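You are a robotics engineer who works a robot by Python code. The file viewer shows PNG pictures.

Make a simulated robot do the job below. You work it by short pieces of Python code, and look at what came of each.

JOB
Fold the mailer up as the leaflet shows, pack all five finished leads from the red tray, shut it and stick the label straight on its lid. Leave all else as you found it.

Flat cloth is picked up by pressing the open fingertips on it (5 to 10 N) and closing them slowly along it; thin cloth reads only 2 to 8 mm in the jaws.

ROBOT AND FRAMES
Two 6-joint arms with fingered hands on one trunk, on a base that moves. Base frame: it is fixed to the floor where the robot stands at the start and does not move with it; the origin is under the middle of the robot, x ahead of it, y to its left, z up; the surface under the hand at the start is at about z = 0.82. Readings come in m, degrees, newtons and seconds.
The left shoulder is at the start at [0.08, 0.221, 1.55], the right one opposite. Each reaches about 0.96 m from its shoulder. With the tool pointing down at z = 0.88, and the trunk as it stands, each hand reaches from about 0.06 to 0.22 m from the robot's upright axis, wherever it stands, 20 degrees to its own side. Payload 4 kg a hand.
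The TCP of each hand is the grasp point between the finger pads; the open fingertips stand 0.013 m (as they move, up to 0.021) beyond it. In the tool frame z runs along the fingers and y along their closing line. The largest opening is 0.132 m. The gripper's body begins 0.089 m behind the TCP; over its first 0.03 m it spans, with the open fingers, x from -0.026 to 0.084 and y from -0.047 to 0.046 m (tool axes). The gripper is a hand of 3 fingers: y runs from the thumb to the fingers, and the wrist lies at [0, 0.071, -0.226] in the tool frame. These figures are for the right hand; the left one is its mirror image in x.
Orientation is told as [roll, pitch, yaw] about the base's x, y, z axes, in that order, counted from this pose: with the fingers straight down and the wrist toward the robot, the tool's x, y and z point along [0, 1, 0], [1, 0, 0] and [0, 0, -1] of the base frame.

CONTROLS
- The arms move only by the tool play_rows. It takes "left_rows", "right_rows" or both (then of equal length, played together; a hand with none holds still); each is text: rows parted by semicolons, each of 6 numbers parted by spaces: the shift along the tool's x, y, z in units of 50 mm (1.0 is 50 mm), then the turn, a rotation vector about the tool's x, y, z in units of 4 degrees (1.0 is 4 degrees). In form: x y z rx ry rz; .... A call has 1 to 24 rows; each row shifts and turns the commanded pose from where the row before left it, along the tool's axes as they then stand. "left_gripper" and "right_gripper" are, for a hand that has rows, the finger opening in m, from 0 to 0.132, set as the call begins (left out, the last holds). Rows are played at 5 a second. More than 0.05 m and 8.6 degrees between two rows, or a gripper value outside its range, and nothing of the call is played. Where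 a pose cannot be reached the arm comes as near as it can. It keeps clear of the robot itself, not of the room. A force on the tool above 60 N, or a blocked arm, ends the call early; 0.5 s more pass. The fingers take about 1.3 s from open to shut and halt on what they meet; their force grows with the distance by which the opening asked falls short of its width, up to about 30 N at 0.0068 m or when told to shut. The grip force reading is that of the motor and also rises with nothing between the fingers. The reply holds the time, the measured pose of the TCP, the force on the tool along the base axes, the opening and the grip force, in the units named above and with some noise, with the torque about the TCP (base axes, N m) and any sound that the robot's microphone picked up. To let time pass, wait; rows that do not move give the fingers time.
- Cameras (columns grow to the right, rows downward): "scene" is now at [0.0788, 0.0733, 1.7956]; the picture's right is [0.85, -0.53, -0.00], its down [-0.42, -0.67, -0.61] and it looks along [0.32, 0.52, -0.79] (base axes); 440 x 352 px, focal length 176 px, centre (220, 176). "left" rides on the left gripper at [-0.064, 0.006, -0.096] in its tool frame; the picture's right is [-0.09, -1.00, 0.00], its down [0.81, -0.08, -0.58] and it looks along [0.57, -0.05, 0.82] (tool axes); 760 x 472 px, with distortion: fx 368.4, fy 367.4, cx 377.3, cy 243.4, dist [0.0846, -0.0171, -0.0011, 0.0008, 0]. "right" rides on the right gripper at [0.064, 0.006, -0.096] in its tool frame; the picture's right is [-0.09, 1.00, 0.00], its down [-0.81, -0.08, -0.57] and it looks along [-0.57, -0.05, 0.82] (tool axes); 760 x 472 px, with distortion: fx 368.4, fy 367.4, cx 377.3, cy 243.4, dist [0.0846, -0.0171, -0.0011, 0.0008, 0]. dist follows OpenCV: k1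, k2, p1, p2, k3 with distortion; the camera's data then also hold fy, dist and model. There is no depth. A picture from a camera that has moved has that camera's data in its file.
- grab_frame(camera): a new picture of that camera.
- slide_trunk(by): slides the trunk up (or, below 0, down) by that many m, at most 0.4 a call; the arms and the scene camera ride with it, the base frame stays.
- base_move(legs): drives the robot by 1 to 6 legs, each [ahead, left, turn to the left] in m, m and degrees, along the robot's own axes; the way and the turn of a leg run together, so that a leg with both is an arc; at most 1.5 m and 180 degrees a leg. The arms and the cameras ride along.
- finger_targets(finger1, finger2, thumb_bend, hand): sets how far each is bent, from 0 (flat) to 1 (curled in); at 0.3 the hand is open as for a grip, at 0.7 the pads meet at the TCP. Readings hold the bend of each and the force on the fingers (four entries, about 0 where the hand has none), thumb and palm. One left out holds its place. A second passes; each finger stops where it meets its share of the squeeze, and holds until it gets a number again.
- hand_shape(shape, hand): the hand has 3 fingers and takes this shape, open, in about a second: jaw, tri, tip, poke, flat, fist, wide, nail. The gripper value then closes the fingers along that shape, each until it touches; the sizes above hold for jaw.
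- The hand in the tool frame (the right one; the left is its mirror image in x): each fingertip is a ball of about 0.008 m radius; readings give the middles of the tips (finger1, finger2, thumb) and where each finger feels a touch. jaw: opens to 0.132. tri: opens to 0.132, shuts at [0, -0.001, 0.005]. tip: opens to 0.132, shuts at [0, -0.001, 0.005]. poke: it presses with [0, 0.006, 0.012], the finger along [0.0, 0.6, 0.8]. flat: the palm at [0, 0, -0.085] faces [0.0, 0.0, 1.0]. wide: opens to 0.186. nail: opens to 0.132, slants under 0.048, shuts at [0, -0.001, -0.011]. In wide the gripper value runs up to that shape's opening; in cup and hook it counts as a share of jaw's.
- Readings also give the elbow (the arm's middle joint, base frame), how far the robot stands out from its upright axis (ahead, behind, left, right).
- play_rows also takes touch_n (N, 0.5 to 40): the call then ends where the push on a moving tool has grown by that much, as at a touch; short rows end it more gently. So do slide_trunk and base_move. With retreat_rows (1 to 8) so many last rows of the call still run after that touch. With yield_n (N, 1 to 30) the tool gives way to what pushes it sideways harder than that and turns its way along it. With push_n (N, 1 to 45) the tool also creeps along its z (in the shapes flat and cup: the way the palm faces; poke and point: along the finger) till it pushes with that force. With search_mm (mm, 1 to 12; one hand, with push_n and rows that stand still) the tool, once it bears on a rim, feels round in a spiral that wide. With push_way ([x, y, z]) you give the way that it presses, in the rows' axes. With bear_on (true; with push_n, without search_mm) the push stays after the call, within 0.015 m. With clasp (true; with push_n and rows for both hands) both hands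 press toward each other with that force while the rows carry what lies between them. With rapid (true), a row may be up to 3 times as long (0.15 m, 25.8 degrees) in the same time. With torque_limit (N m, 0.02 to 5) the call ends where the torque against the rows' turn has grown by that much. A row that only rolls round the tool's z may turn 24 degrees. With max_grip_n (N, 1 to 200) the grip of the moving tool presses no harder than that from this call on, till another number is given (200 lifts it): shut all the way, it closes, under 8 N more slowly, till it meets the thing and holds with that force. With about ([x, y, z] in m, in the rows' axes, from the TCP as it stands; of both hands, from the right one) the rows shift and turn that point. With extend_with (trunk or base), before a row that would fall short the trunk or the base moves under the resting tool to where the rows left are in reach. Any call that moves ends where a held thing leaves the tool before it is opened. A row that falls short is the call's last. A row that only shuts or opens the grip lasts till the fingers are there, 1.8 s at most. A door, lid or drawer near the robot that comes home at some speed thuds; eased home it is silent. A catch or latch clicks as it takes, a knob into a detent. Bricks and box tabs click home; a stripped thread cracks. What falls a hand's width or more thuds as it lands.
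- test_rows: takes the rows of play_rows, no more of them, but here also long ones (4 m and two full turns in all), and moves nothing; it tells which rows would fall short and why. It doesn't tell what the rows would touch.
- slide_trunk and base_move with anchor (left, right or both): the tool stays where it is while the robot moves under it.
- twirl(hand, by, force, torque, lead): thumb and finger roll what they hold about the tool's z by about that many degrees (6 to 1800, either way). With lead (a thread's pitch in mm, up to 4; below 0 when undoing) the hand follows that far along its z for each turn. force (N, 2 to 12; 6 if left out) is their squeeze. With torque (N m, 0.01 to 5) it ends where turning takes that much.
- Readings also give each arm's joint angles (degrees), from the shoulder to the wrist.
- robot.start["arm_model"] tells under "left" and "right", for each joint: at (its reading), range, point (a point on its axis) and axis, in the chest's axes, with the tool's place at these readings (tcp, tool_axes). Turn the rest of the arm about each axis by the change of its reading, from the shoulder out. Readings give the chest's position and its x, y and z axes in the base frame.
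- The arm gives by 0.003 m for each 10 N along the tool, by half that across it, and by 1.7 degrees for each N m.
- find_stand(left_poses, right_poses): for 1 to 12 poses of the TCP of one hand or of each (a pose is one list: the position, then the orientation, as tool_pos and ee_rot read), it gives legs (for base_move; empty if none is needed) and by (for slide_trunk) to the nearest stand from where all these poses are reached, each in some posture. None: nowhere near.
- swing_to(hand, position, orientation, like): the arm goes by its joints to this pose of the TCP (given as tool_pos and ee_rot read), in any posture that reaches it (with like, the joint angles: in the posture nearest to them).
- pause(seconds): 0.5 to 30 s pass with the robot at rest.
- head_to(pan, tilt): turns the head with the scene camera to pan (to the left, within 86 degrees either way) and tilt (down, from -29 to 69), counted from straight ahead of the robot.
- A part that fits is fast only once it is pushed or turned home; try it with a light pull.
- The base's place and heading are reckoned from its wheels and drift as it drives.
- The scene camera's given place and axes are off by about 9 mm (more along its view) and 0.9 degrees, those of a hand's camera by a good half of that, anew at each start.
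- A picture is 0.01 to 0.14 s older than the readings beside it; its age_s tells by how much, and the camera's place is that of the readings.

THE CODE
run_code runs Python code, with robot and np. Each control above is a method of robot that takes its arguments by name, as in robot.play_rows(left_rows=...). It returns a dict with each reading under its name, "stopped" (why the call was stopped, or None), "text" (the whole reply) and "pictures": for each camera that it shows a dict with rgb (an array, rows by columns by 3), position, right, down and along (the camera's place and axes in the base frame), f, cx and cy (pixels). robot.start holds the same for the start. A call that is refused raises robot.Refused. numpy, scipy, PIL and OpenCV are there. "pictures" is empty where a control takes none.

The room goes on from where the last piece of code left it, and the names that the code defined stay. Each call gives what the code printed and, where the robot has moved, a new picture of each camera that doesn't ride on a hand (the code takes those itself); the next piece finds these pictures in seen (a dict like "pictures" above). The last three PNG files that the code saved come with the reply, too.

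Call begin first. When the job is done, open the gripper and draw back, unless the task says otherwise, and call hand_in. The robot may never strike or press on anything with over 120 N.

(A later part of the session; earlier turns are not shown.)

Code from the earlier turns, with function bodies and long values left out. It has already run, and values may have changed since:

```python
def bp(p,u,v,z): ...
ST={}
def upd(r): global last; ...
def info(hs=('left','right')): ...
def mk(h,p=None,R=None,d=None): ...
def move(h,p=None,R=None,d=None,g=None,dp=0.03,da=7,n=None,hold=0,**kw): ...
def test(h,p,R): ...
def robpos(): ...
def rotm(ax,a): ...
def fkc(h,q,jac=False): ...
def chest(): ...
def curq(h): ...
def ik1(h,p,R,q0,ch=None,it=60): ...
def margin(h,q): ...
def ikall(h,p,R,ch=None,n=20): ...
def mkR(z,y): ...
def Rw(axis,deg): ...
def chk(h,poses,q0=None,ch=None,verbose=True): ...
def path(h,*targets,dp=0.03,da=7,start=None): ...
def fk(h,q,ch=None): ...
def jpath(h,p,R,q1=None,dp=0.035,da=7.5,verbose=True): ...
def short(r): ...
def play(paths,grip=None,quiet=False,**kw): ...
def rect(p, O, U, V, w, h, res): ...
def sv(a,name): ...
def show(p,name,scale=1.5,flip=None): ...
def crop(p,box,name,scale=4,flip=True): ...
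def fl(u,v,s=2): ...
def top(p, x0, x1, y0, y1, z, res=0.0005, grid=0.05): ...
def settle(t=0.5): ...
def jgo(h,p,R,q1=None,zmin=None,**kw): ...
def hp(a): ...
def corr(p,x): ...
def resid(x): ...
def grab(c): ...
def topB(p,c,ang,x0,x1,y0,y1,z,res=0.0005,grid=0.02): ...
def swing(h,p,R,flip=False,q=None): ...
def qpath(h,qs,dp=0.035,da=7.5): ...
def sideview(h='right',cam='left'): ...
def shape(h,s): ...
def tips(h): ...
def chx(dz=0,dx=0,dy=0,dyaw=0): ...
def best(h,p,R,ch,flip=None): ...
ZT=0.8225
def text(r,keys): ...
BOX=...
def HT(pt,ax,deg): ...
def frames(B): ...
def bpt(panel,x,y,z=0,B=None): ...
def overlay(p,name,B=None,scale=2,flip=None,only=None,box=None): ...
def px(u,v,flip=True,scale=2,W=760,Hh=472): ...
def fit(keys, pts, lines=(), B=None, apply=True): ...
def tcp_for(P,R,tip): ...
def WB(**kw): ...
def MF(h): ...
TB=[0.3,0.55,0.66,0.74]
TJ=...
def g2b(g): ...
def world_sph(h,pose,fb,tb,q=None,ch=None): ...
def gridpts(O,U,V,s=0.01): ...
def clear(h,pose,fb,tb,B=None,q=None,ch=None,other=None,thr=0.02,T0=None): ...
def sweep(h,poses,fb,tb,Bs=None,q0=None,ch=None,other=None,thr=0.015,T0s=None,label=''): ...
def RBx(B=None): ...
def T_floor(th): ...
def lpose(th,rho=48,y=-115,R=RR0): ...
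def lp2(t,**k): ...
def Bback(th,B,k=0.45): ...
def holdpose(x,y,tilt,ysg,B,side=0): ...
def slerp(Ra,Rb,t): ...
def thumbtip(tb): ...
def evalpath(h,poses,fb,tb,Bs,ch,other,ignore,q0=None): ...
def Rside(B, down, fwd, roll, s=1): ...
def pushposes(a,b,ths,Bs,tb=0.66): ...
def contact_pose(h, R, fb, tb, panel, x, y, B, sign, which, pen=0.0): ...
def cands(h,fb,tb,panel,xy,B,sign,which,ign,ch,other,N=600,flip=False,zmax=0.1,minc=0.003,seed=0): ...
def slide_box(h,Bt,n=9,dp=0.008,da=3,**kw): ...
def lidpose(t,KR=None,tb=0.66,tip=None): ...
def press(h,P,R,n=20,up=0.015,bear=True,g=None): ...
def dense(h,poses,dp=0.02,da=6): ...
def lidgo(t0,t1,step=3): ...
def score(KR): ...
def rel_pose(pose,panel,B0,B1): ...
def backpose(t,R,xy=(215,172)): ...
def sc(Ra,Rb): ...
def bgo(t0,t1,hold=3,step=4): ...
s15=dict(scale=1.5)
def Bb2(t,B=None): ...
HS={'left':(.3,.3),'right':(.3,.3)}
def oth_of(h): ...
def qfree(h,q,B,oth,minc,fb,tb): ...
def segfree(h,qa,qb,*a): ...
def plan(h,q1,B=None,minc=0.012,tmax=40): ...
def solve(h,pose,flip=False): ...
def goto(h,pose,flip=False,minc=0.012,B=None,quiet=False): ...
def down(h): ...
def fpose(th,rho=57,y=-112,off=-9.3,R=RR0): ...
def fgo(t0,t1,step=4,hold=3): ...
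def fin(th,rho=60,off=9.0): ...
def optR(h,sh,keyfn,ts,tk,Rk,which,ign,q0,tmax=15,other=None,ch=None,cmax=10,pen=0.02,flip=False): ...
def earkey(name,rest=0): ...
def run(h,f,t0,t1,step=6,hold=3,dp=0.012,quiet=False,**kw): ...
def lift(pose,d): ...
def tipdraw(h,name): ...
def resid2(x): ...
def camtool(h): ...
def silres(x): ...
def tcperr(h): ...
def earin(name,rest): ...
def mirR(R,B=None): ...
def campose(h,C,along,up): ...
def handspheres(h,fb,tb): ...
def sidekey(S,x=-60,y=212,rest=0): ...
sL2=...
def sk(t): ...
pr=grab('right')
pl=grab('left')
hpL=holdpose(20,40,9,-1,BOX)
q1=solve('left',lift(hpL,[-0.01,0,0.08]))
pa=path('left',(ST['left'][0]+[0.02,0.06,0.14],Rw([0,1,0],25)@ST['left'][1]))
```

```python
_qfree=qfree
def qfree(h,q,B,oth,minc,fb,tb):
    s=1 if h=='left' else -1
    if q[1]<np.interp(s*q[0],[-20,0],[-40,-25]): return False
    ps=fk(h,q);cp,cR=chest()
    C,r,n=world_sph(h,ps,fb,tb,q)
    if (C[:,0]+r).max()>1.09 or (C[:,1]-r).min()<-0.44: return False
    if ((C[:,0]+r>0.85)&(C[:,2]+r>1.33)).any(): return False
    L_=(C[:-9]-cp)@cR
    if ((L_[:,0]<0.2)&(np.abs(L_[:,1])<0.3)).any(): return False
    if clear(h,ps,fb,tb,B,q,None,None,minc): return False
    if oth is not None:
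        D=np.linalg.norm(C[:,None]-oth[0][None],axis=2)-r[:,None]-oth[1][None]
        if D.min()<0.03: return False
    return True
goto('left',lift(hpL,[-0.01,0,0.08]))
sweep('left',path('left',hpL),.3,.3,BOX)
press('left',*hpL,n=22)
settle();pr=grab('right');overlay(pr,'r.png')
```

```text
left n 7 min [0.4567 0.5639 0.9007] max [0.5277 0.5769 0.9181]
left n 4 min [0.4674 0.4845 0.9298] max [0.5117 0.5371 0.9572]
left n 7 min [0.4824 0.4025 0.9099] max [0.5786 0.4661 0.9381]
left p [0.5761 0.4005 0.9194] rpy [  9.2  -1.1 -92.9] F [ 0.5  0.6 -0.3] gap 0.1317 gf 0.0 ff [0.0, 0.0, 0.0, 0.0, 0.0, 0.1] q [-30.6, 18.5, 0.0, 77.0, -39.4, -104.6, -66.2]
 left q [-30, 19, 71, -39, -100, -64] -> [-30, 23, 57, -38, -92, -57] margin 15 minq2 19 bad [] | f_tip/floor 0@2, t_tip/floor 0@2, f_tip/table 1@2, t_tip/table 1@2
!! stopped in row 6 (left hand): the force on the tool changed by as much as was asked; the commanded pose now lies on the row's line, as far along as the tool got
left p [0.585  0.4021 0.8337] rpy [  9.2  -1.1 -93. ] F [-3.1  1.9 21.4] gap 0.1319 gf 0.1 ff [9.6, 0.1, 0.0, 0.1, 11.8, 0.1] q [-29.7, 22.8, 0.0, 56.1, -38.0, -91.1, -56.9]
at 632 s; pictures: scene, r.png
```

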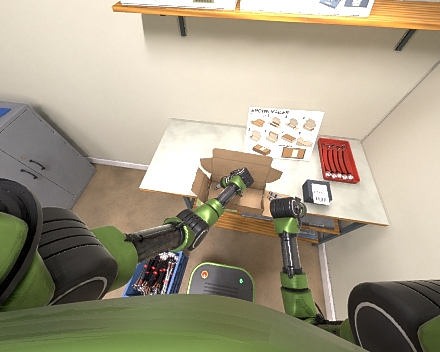

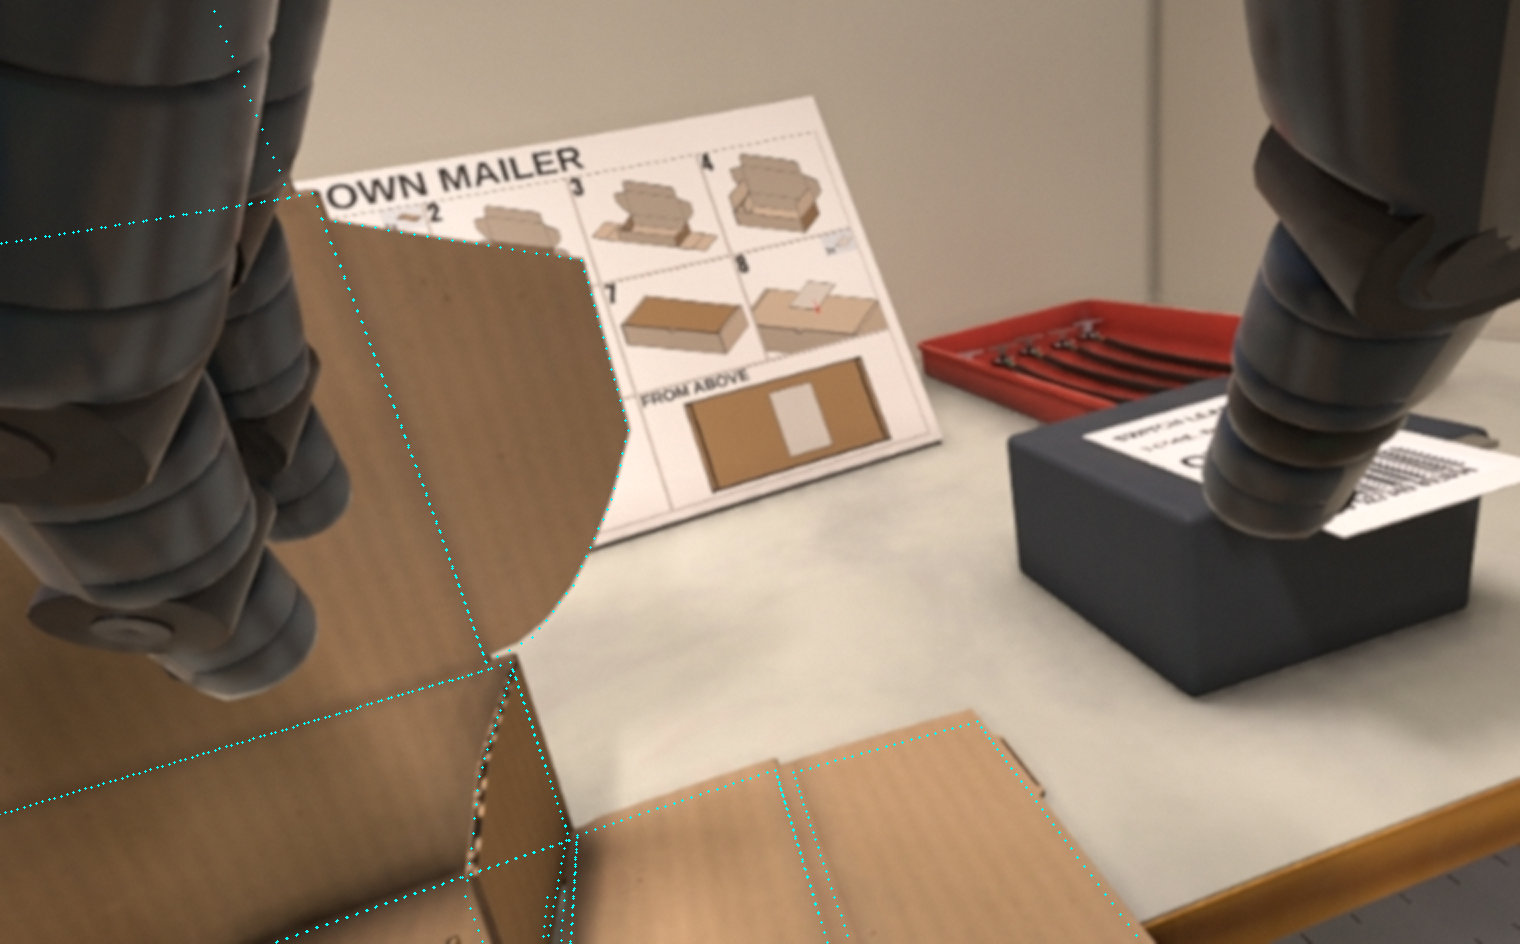

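```python
print('edge',bp(pr,*px(1142,922),ZT),bp(pr,*px(1515,780),ZT))
fit(['x','y','a','back'],[(pr,'sR',77.5,-230,px(775,759)),(pr,'iR',70.5,-307.5,px(972,709)),(pr,'floor',76.5,-156.5,px(578,828)),(pr,'back',149.5,-154,px(514,656)),(pr,'dR',269,-210,px(584,261)),(pr,'dR',216,-210,px(629,428)),(pr,'lid',298.5,-147,px(315,190)),(pl,'floor',-76.5,156.5,px(150,575,**s15))][:7]+[(grab('left'),'floor',0,0,np.zeros(2))][:0],apply=True)
pl=grab('left');overlay(pl,'l.png',scale=1.5)
upd(robot.finger_targets(hand='right',finger1=1.0,finger2=1.0,thumb_bend=0.3));settle(0.5)
upd(robot.finger_targets(hand='right',thumb_bend=0.66));settle(0.5);print(tips('right'));HS['right']=(1.0,.66)
RS=mirR(sL2.Rk[0])
def skR(t): return contact_pose('right',RS,1.0,.66,'sR',-62,-212,WB(sR=t),-1,['t_tip'])
tt=[-10,0,20,40,60,75,88];sweep('right',[skR(t) for t in tt],1.0,.66,[WB(sR=max(t,0)) for t in tt],q0=[-24,-13,64,-82,-46,69],other=oth_of('right'))
goto('right',lift(skR(-10),[-0.04,0,0]));print(tcperr('right'))
pr=grab('right');overlay(pr,'r.png',scale=1.5)
```

```text
edge [0.5295 0.0527 0.8225] [ 0.5291 -0.0678  0.8225]
{'x': 0.5595, 'y': 0.3611, 'a': -2.0917, 'back': 88.8384} res [ 0.4 -0.2  0.5 -0.4 -0.8  0.2  0.2 -0.4  0.1  1.3 -0.7  0.6  0.1 -1.1]
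[[ 0.0123 -0.0216 -0.0435]
 [-0.0123 -0.0216 -0.0449]
 [ 0.     -0.016   0.0037]]
 right q [-29, -13, 64, -78, -53, 71] -> [-38, -18, 83, -66, -65, 58] margin 47 minq2 -19 bad [] | t_tip/sR 0@5, t_mid/sR 6@6, t_tip/eFR 6@6, t_tip/front 8@6, f_mid/sR 9@2, t_mid/eFR 10@6, t_mid/front 10@6, f_mid/front 10@6, f_tip/sR 11@2, t_tip/pR 11@1, f_mid/eFR 11@5, f_tip/front 12@6, f_tip/eFR 13@5, t_mid/pR 13@1, f_prox/eFR 15@4, f_prox/front 15@4
right n 9 min [0.4324 0.1006 0.8414] max [0.5039 0.1305 0.9593]
right n 3 min [0.4423 0.1227 0.8162] max [0.4514 0.165  0.8339]
right p [0.4481 0.1629 0.8169] rpy [-89.  -51.   81.3] F [ 0.2 -0.5  1.7] gap 0.0346 gf 0.0 ff [0.0, 0.1, 0.0, 0.1, 0.1, 0.0] q [-35.9, -18.1, 0.0, 67.7, -75.2, -57.9, 74.2]
[ 0.0001  0.0016 -0.0004]
at 640 s; pictures: scene, l.png, r.png
```

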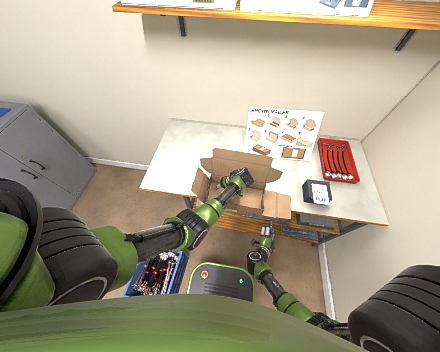

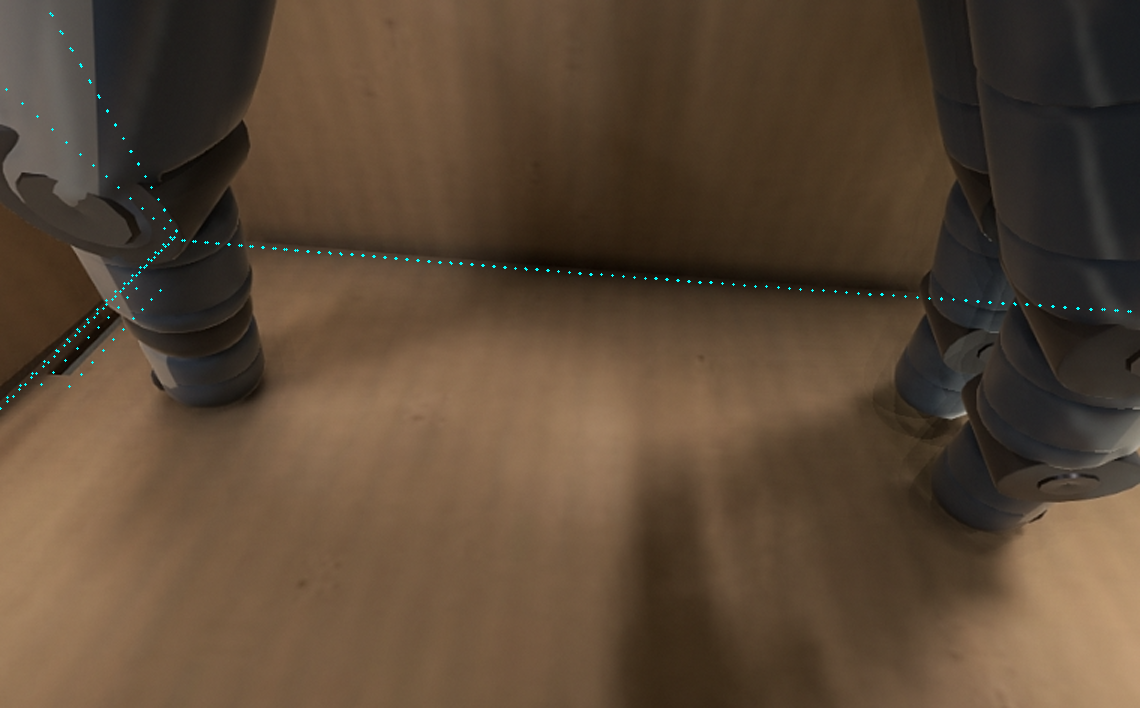

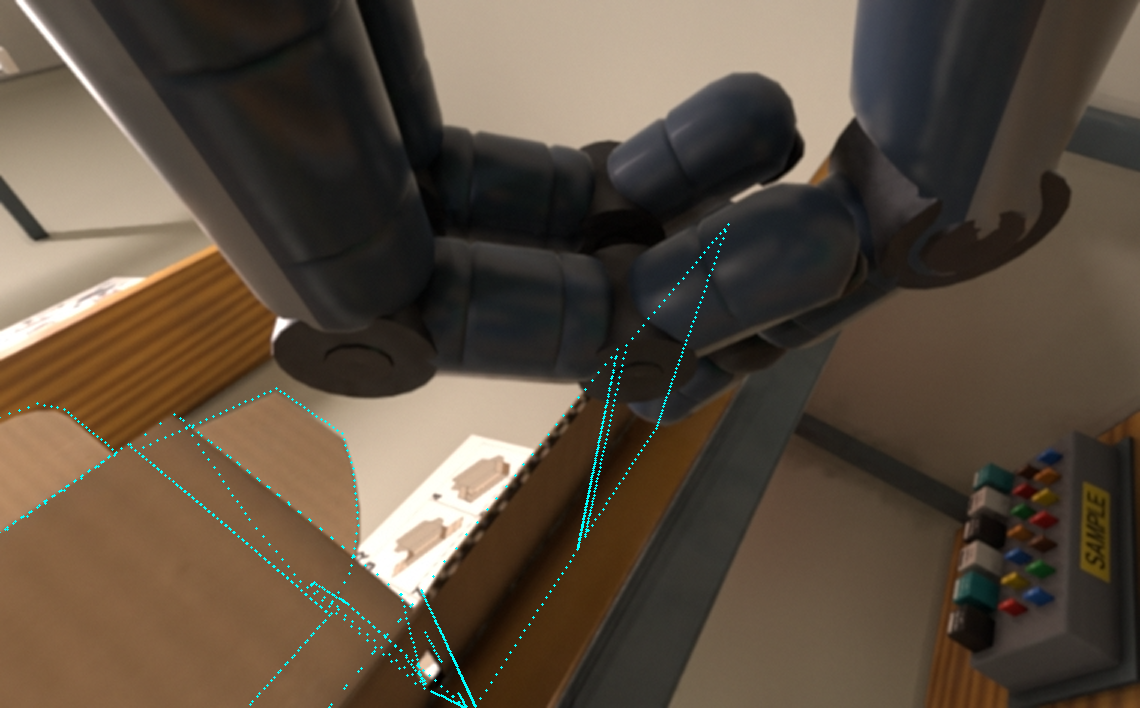

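```python
move('right',*skR(-10),dp=0.008,touch_n=3)
run('right',skR,-10,45,step=5)
run('right',skR,45,80,step=5);print(tips('right')[2])
if np.linalg.norm(MF('right'))<5:
    run('right',skR,80,92,step=3);settle(6);print(MF('right'),tips('right')[2])
    pr=grab('right');overlay(pr,'r0.png',B=WB(sR=88),scale=1.5)
    run('right',skR,92,40,step=6)
    pr=grab('right');overlay(pr,'r1.png',B=WB(sR=65),scale=1.5)
    move('right',d=[-0.05,0,0],quiet=True)
```

```text
right p [0.4885 0.1629 0.8166] rpy [-88.8 -51.5  81.1] F [0.3 0.5 0.7] gap 0.0346 gf 0.0 ff [0.1, 0.1, 0.0, 0.0, 0.0, 0.1] q [-28.4, -13.8, 0.0, 64.7, -78.0, -52.3, 71.4]
right p [0.4884 0.1707 0.8682] rpy [-89.2 -51.   81.4] F [ 0.6 -1.2 -1.3] gap 0.032 gf 1.4 ff [0.0, 0.0, 0.0, 0.0, 1.8, 0.0] q [-31.0, -19.1, 0.0, 79.6, -70.7, -57.3, 60.6]
mean [-3.33  1.68 22.67] [-0.2  -1.21 -2.07]
right p [0.486  0.1986 0.8882] rpy [-88.9 -51.6  81.2] F [ 0.2 -3.1 -1.5] gap 0.0358 gf 0.9 ff [0.0, 0.0, 0.1, 0.1, 1.7, 0.1] q [-37.7, -19.0, 0.0, 83.8, -66.3, -64.1, 58.8]
mean [-3.4   1.04 23.13] [ 0.12 -2.03 -1.44]
[ 0.     -0.0101  0.0034]
right p [0.4894 0.2056 0.8915] rpy [-89.2 -51.1  80.6] F [-2.8 -9.2  2.3] gap 0.0361 gf 4.8 ff [0.1, 0.0, 0.0, 0.0, 9.9, 0.1] q [-39.4, -17.6, 0.0, 83.1, -65.7, -66.9, 58.8]
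mean [-2.18  3.75 22.18] [-2.34 -9.72  2.39]
[ -2.69 -10.08   2.76] [-0.0002 -0.0115  0.0048]
right p [0.4877 0.1723 0.8621] rpy [-89.  -51.6  81.5] F [-0.   0.2  0.7] gap 0.0358 gf 0.0 ff [0.0, 0.1, 0.1, 0.1, 0.0, 0.1] q [-30.9, -18.6, 0.0, 78.5, -70.9, -56.5, 61.3]
mean [-2.81  1.06 22.6 ] [0.09 0.11 0.15]
at 660 s; pictures: scene, r0.png, r1.png
```

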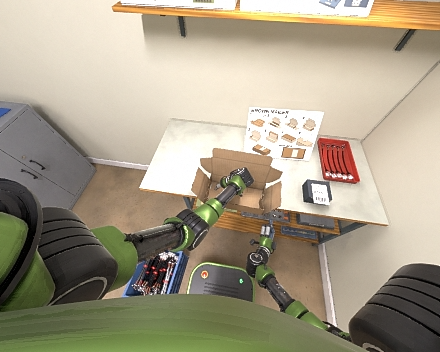

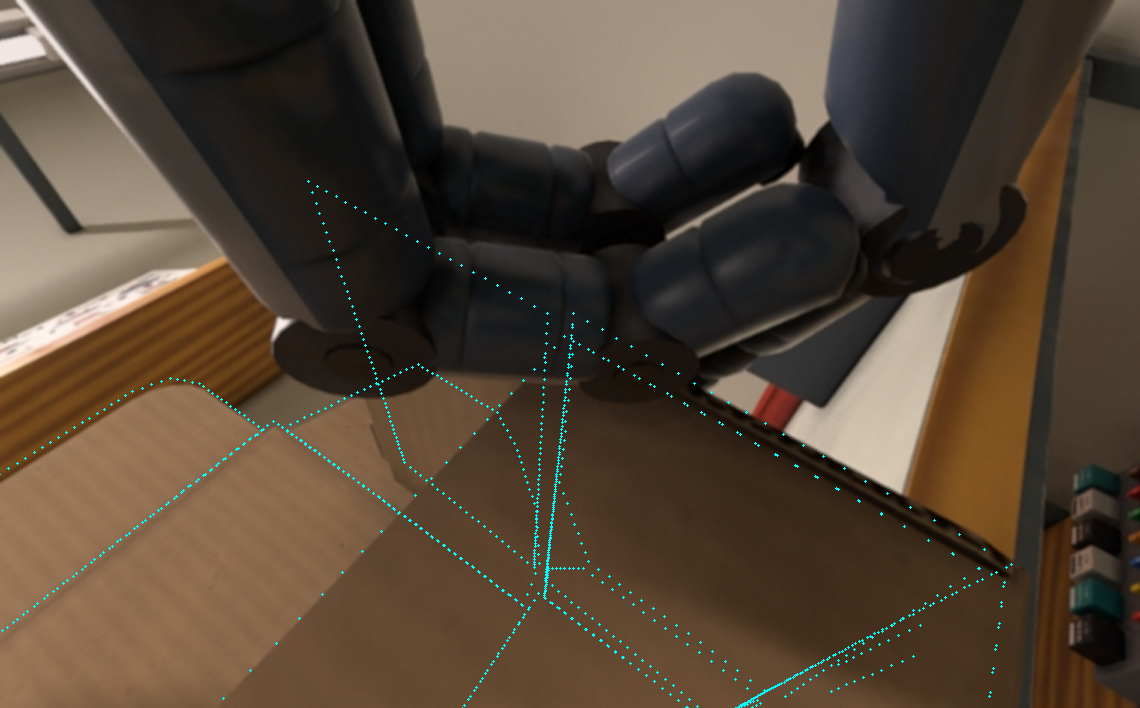

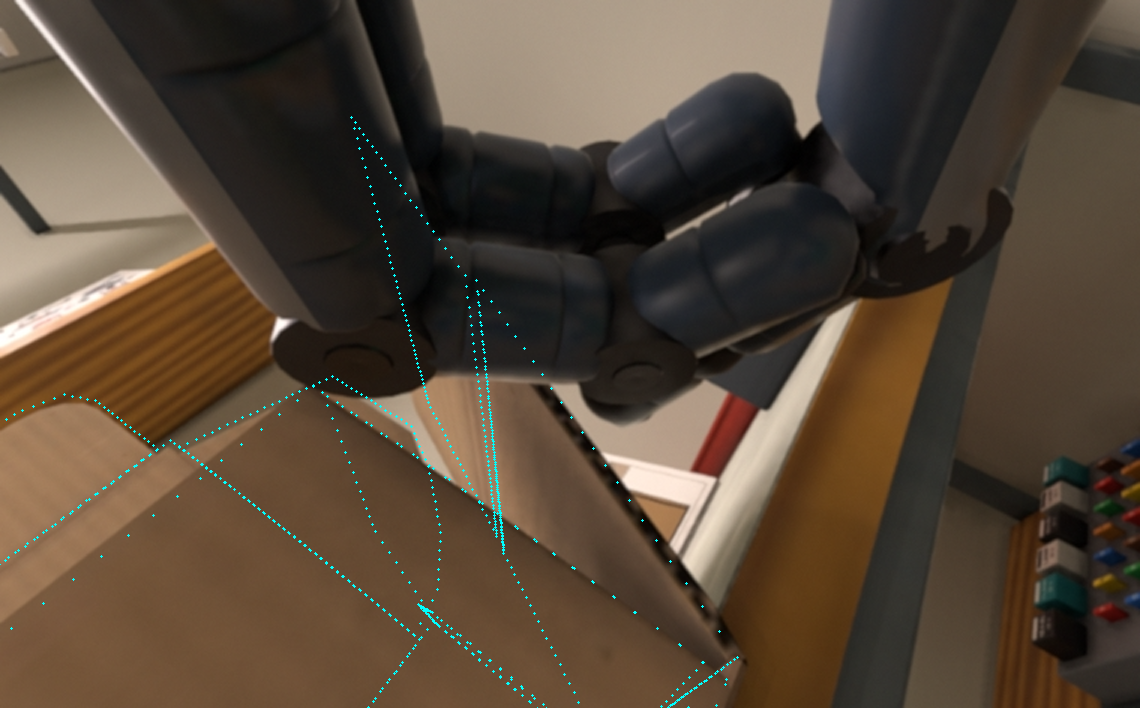

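```python
BOX['sR']=68
move('right',d=[-0.015,-0.02,0.03],quiet=True)
upd(robot.finger_targets(hand='right',thumb_bend=0.3));shape('right','jaw');settle(1.0);HS['right']=(.3,.3)
r=upd(robot.base_move(legs=[[0.0,0,0.0]])) if False else None
RO=mkR([0.42,0,-0.9],[0,-1,0])
goto('right',([0.52,0.06,1.02],RO))
move('left',hold=4,push_n=10,push_way=down('left'),quiet=True)
slide_box('left',WB(x=0.60,y=0.375),n=10,dp=0.006,push_way=down('left'))
r=upd(robot.base_move(legs=[[0.06,0,0]],anchor='left'));short(r);print(robpos())
slide_box('left',WB(x=0.645,y=0.39),n=10,dp=0.006,push_way=down('left'))
move('left',hold=5,push_n=22,bear_on=True,push_way=down('left'))
move('right',[0.60,0.13,1.03],RO)
settle();pr=grab('right');print(overlay(pr,'r.png'));pl=grab('left');overlay(pl,'l.png',scale=1.5)
```

```text
Traceback (most recent call last):
  File "code107", line 7, in <module>
    goto('right',([0.52,0.06,1.02],RO))
    ~~~~^^^^^^^^^^^^^^^^^^^^^^^^^^^^^^^
  File "code66", line 48, in goto
    pose=mk(h,*pose);q1=solve(h,pose,flip);W=plan(h,q1,B,minc)
                                             ~~~~^^^^^^^^^^^^^
  File "code66", line 41, in plan
    assert best,'no plan'
           ^^^^
AssertionError: no plan
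at 664 s; pictures: scene
```

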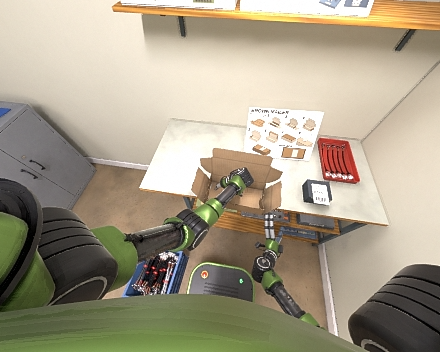

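```python
o=oth_of('right');q1=solve('right',mk('right',[0.52,0.06,1.02],RO));print(curq('right'),q1,qfree('right',curq('right'),BOX,o,0.012,.3,.3),qfree('right',q1,BOX,o,0.012,.3,.3))
pa=path('right',(np.array([0.45,0.08,0.99]),Rw([0,1,0],30)@ST['right'][1]));sweep('right',pa,.3,.3,BOX,other=o,thr=0.04)
```

```text
[-38.2 -30.2  91.3 -68.  -62.5  62.5] [  25.9888   -1.2152  115.8046   48.3165 -106.2139   72.9556] False True
 right q [-29, -33, 101, -60, -59, 45] -> [-2, -30, 127, -32, -76, -16] margin 20 minq2 -35 bad [] | f_tip/iR 28@2
at 664 s; pictures: none, as the robot has not moved
```

```python
play({'right':pa})
goto('right',([0.52,0.06,1.02],RO))
move('left',hold=4,push_n=10,push_way=down('left'),quiet=True)
slide_box('left',WB(x=0.60,y=0.375),n=10,dp=0.006,push_way=down('left'))
r=upd(robot.base_move(legs=[[0.06,0,0]],anchor='left'));short(r);print(robpos())
slide_box('left',WB(x=0.645,y=0.39),n=10,dp=0.006,push_way=down('left'))
move('left',hold=5,push_n=22,bear_on=True,push_way=down('left'))
move('right',[0.60,0.13,1.03],RO)
settle();pr=grab('right');print(overlay(pr,'r.png'));pl=grab('left');overlay(pl,'l.png',scale=1.5)
```

```text
right p [0.4514 0.0825 0.9903] rpy [-48.7 -39.2  52.7] F [ 0.6  0.9 -0.2] gap 0.1312 gf 0.0 ff [0.1, 0.1, 0.1, 0.0, 0.0, 0.1] q [-2.4, -30.3, 0.0, 126.7, -31.5, -76.5, -15.7]
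Traceback (most recent call last):
  File "code109", line 3, in <module>
    goto('right',([0.52,0.06,1.02],RO))
    ~~~~^^^^^^^^^^^^^^^^^^^^^^^^^^^^^^^
  File "code66", line 48, in goto
    pose=mk(h,*pose);q1=solve(h,pose,flip);W=plan(h,q1,B,minc)
                                             ~~~~^^^^^^^^^^^^^
  File "code66", line 41, in plan
    assert best,'no plan'
           ^^^^
AssertionError: no plan
at 666 s; pictures: scene
```

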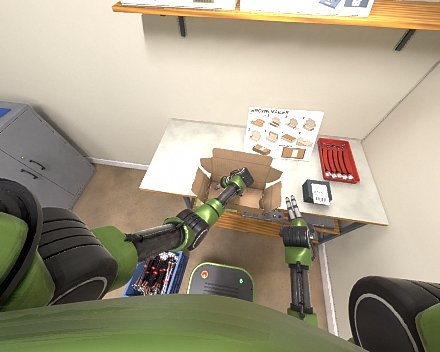

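```python
def qfree(h,q,B,oth,minc,fb,tb):
    s=1 if h=='left' else -1;q0=curq(h);near=np.abs(q-q0).max()<35
    if q[1]<min(np.interp(s*q[0],[-20,0],[-40,-25]),q0[1]-1 if near else 0): return False
    ps=fk(h,q);cp,cR=chest()
    C,r,n=world_sph(h,ps,fb,tb,q)
    if (C[:,0]+r).max()>1.09 or (C[:,1]-r).min()<-0.44: return False
    if ((C[:,0]+r>0.85)&(C[:,2]+r>1.33)).any(): return False
    L_=(C[:-9]-cp)@cR
    if not near and ((L_[:,0]<0.2)&(np.abs(L_[:,1])<0.3)).any(): return False
    if clear(h,ps,fb,tb,B,q,None,None,minc): return False
    if oth is not None:
        D=np.linalg.norm(C[:,None]-oth[0][None],axis=2)-r[:,None]-oth[1][None]
        if D.min()<0.03: return False
    return True
goto('right',([0.52,0.06,1.02],RO))
move('left',hold=4,push_n=10,push_way=down('left'),quiet=True)
slide_box('left',WB(x=0.60,y=0.375),n=10,dp=0.006,push_way=down('left'))
r=upd(robot.base_move(legs=[[0.06,0,0]],anchor='left'));short(r);print(robpos())
slide_box('left',WB(x=0.645,y=0.39),n=10,dp=0.006,push_way=down('left'))
move('left',hold=5,push_n=22,bear_on=True,push_way=down('left'))
move('right',[0.60,0.13,1.03],RO)
settle();pr=grab('right');print(overlay(pr,'r.png'));pl=grab('left');overlay(pl,'l.png',scale=1.5)
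```

```text
right n 19 min [0.4576 0.053  0.9806] max [0.5216 0.0793 1.0202]
right p [0.5203 0.0586 1.0196] rpy [ 25.1  -0.1 -90. ] F [-0.7 -0.5 -0.8] gap 0.1312 gf 0.0 ff [0.0, 0.1, 0.0, 0.1, 0.0, 0.0] q [26.6, -1.4, 0.0, 116.0, 48.5, -106.2, 72.5]
left end q [-26.  30.  45. -39. -86. -57.] margin 24.7 bad []
left p [0.6269 0.4141 0.8358] rpy [  8.9  -1.1 -93. ] F [-2.4 -1.6  7.4] gap 0.1315 gf 0.0 ff [3.6, 0.0, 0.0, 0.0, 4.9, 0.1] q [-26.4, 29.2, 0.0, 46.2, -38.8, -86.3, -57.1]
(array([0.0881, 0.3685]), 0.20000000000000107)
left end q [-25.  25.  53. -39. -88. -59.] margin 23.0 bad []
left p [0.6735 0.4295 0.835 ] rpy [  9.1  -0.9 -93.2] F [-1.9 -0.6  9.4] gap 0.1314 gf 0.1 ff [4.0, 0.0, 0.1, 0.0, 4.5, 0.1] q [-25.8, 24.7, 0.0, 53.4, -38.9, -87.9, -59.3]
left p [0.6737 0.429  0.8346] rpy [  9.2  -0.8 -93.4] F [-4.  -0.6 20.3] gap 0.1314 gf 0.0 ff [9.6, 0.1, 0.0, 0.1, 11.4, 0.1] q [-25.7, 25.2, 0.0, 52.3, -39.0, -87.4, -59.0]
right p [0.5974 0.1325 1.0313] rpy [ 25.   -0.3 -90.1] F [ 0.1 -0.1  0.7] gap 0.1312 gf 0.1 ff [0.0, 0.0, 0.0, 0.0, 0.1, 0.1] q [14.3, -2.5, 0.0, 119.0, 45.2, -99.5, 81.7]
False
at 682 s; pictures: scene, r.png, l.png
```

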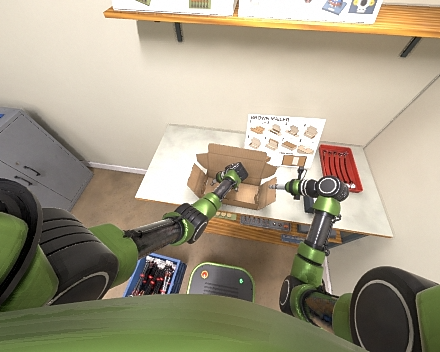

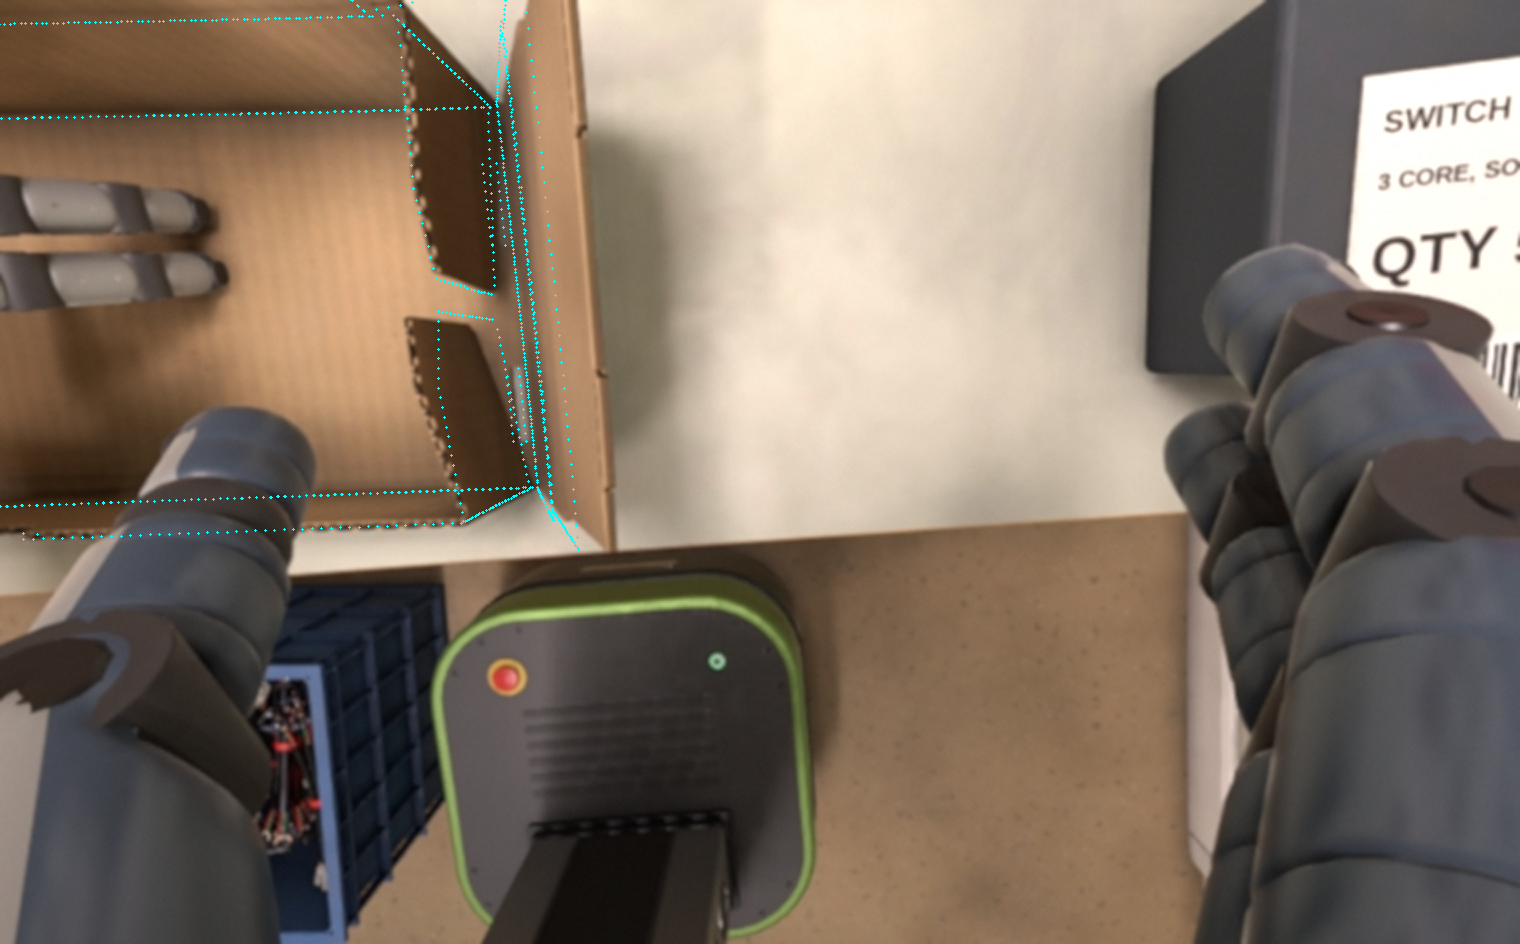

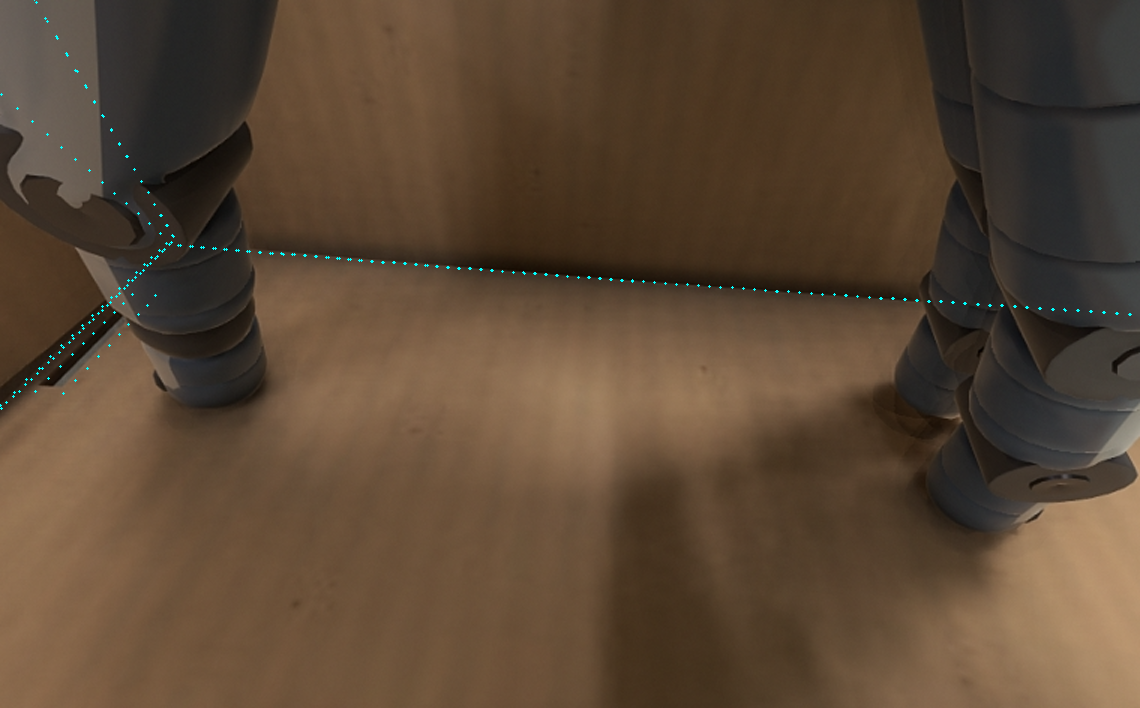

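```python
import inspect
pr=grab('right');pl=grab('left');ps=grab('scene')
print(overlay(pr,'r.png'),overlay(pl,'l.png'));show(ps,'s.png',2.5)
```

```text
False True
at 682 s; pictures: r.png, l.png, s.png
```

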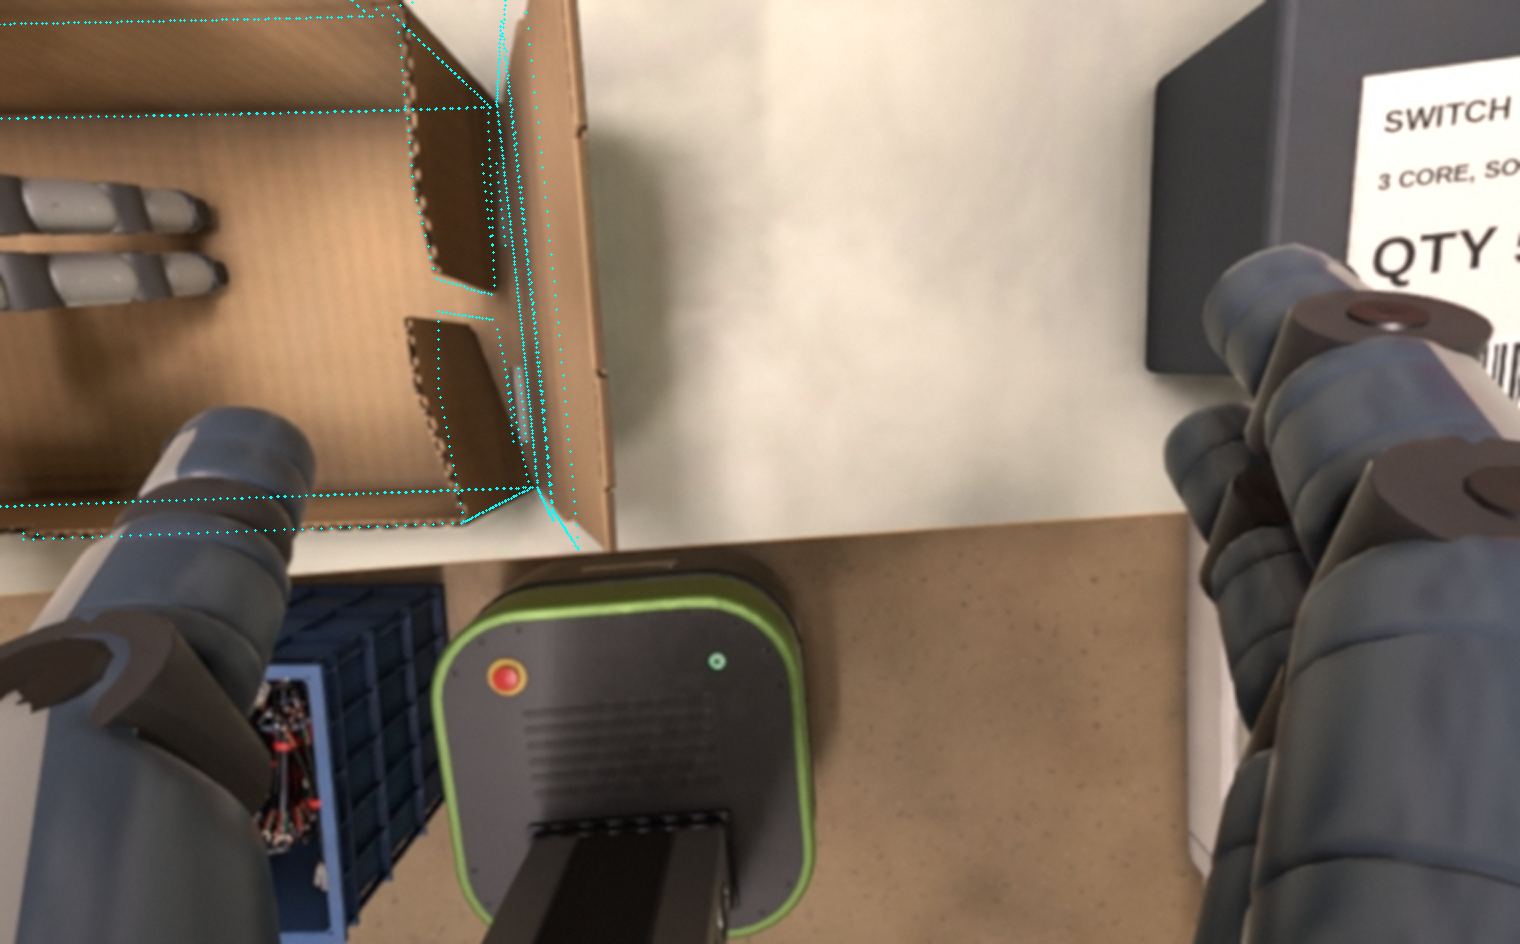

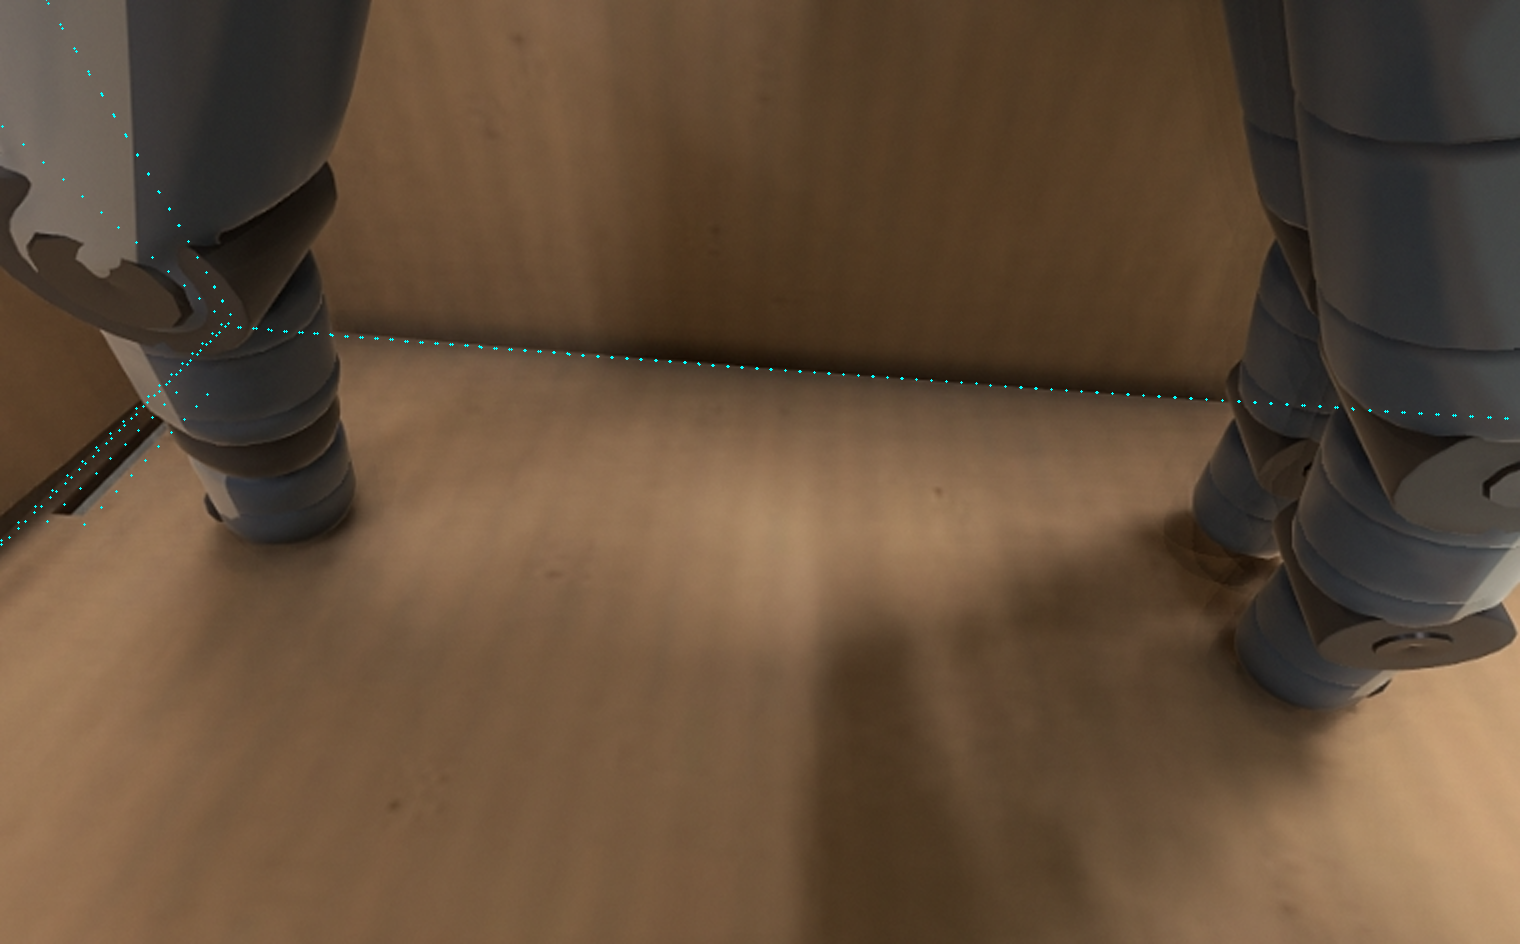

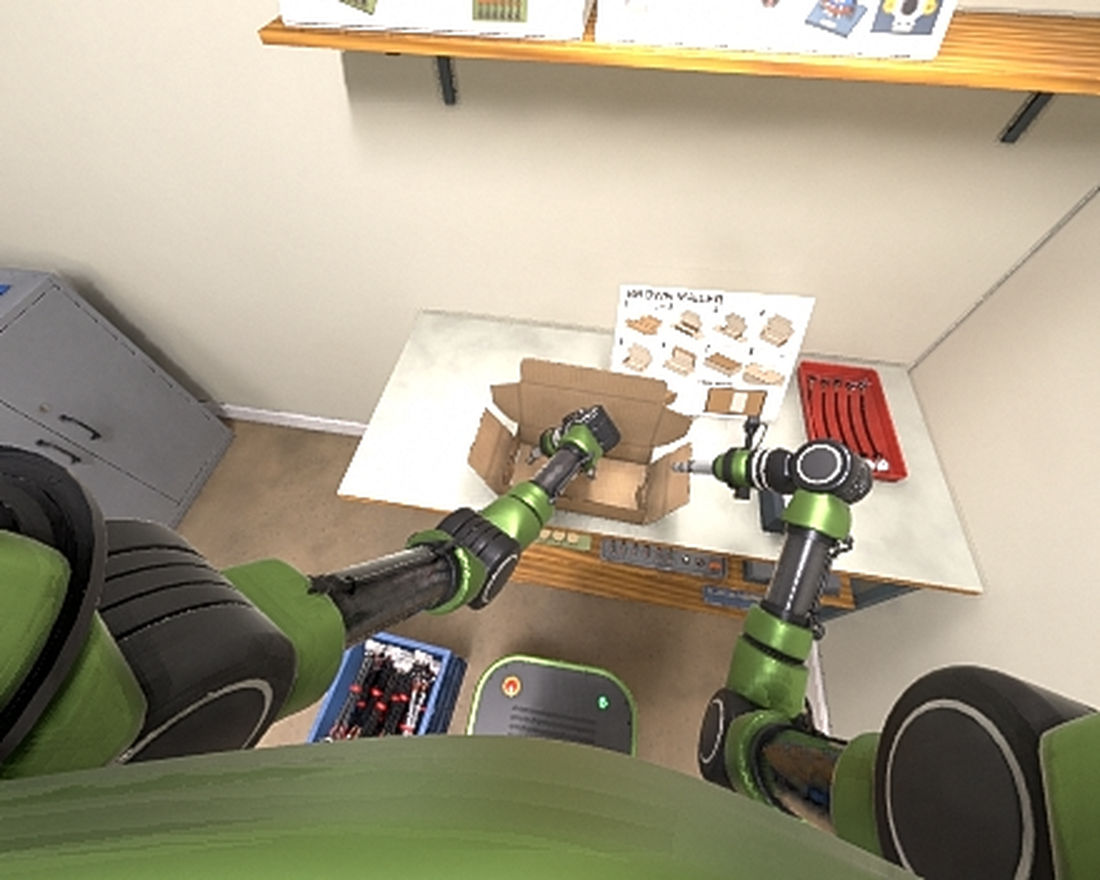

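```python
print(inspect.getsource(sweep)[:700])
BOX['eFR']=103; BOX['sR']=65
def WR(S,s,th,**kw): return WB(**{'s'+S:s,'p'+S:th/2,'i'+S:th/2},**kw)
def uz(h,u,z,x=0):
    return bpt('floor',x,-u if h=='right' else u,z)
def ROh(h): return RBx(BOX)@(RO if h=='right' else mirR(RO))
def roll(h,th,yb=288,s=90,x=0,g=0.132):
    S='R' if h=='right' else 'L';sg=-1 if h=='right' else 1
    b=g2b(g)
    return contact_pose(h,ROh(h),b,b,'i'+S,x,sg*yb,WR(S,s,th),-1,['t_tip'])
h='right'
ths=list(range(0,141,10))
ps_=[roll(h,t) for t in ths]
q=sweep(h,ps_,0.3,0.3,[WR('R',90,t) for t in ths],q0=curq(h),other=oth_of(h),thr=0.02)
def loc(P): 
    T=frames(BOX)['floor'];return ((np.array(P)-T[:3,3])@T[:3,:3]*1000).round(1)
for t,p_ in zip(ths,ps_): print(t,loc(p_[0]),loc(p_[0]+p_[1]@thumbtip(0.3)))
print(loc(ST['right'][0]),tips('right'))
print(TB,TJ.round(3))
```

```text
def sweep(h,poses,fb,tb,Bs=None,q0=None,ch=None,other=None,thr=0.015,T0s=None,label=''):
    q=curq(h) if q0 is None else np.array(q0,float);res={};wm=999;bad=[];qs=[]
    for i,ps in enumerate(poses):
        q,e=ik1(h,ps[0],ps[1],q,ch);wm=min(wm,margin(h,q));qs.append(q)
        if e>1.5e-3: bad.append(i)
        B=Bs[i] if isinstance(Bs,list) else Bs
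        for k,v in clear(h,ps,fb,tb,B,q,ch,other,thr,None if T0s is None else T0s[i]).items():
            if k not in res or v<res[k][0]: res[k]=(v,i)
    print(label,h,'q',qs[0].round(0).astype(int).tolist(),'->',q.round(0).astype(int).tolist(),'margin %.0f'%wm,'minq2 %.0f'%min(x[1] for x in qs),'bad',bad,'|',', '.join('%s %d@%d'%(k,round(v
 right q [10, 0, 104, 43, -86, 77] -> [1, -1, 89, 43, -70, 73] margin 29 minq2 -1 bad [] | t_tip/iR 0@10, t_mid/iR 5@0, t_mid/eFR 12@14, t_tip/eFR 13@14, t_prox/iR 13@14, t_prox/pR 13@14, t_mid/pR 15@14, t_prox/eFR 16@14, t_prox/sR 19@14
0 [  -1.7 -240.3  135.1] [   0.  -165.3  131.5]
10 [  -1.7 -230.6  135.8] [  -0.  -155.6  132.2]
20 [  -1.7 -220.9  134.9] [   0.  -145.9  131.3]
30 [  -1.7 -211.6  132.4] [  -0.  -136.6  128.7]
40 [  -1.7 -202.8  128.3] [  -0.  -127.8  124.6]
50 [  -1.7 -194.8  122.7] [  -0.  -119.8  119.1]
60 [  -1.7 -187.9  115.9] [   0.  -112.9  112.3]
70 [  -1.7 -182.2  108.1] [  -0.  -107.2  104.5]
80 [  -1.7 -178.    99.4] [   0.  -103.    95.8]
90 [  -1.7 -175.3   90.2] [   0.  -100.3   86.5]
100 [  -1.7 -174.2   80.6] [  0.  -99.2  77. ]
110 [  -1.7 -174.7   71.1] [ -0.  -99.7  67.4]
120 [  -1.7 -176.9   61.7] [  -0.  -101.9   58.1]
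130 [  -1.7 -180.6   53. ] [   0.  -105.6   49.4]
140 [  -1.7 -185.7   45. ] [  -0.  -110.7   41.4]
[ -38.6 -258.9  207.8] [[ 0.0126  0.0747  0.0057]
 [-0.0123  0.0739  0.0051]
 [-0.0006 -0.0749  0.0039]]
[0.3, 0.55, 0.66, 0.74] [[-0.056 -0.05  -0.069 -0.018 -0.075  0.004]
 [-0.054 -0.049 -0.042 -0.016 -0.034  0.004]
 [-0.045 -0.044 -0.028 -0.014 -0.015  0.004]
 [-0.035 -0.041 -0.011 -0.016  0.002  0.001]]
at 682 s; pictures: none, as the robot has not moved
```

```python
h='right'
P0=roll(h,0);out=RBx(BOX)@np.array([0,-1.,0])
A=(P0[0]+out*0.078+[0,0,0.06],P0[1]);B_=(P0[0]+out*0.078,P0[1])
pp=path(h,A,B_,dp=0.02)
sweep(h,pp,0.3,0.3,BOX,other=oth_of(h),thr=0.02)
play({h:pp},quiet=True)
r=move(h,*P0,dp=0.012,hold=2)
print(MF('right'))
r=run(h,lambda t:roll(h,t),0,40,step=5,hold=3,dp=0.008)
pr=grab('right');overlay(pr,'r.png',B=WR('R',90,40))
```

```text
right q [16, 0, 116, 45, -100, 80] -> [21, 3, 101, 45, -94, 69] margin 15 minq2 -0 bad [] | t_tip/iR 15@6
right p [0.6344 0.1493 0.9579] rpy [ 24.8  -0.4 -92.2] F [ 0.5 -0.3  0.2] gap 0.1312 gf 0.0 ff [0.1, 0.0, 0.0, 0.0, 0.5, 0.1] q [9.8, -0.5, 0.0, 104.4, 42.5, -86.6, 77.5]
[ 0.21 -0.47 -0.22]
right p [0.6371 0.1865 0.9513] rpy [ 25.2   0.3 -92.3] F [ 0.5 -1.4  1. ] gap 0.1317 gf 0.0 ff [0.0, 0.0, 0.0, 0.0, 2.0, 0.0] q [4.5, -1.3, 0.0, 104.1, 41.7, -81.9, 80.6]
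mean [-4.69  0.73 22.12] [ 0.83 -1.67  1.14]
at 689 s; pictures: scene, r.png
```

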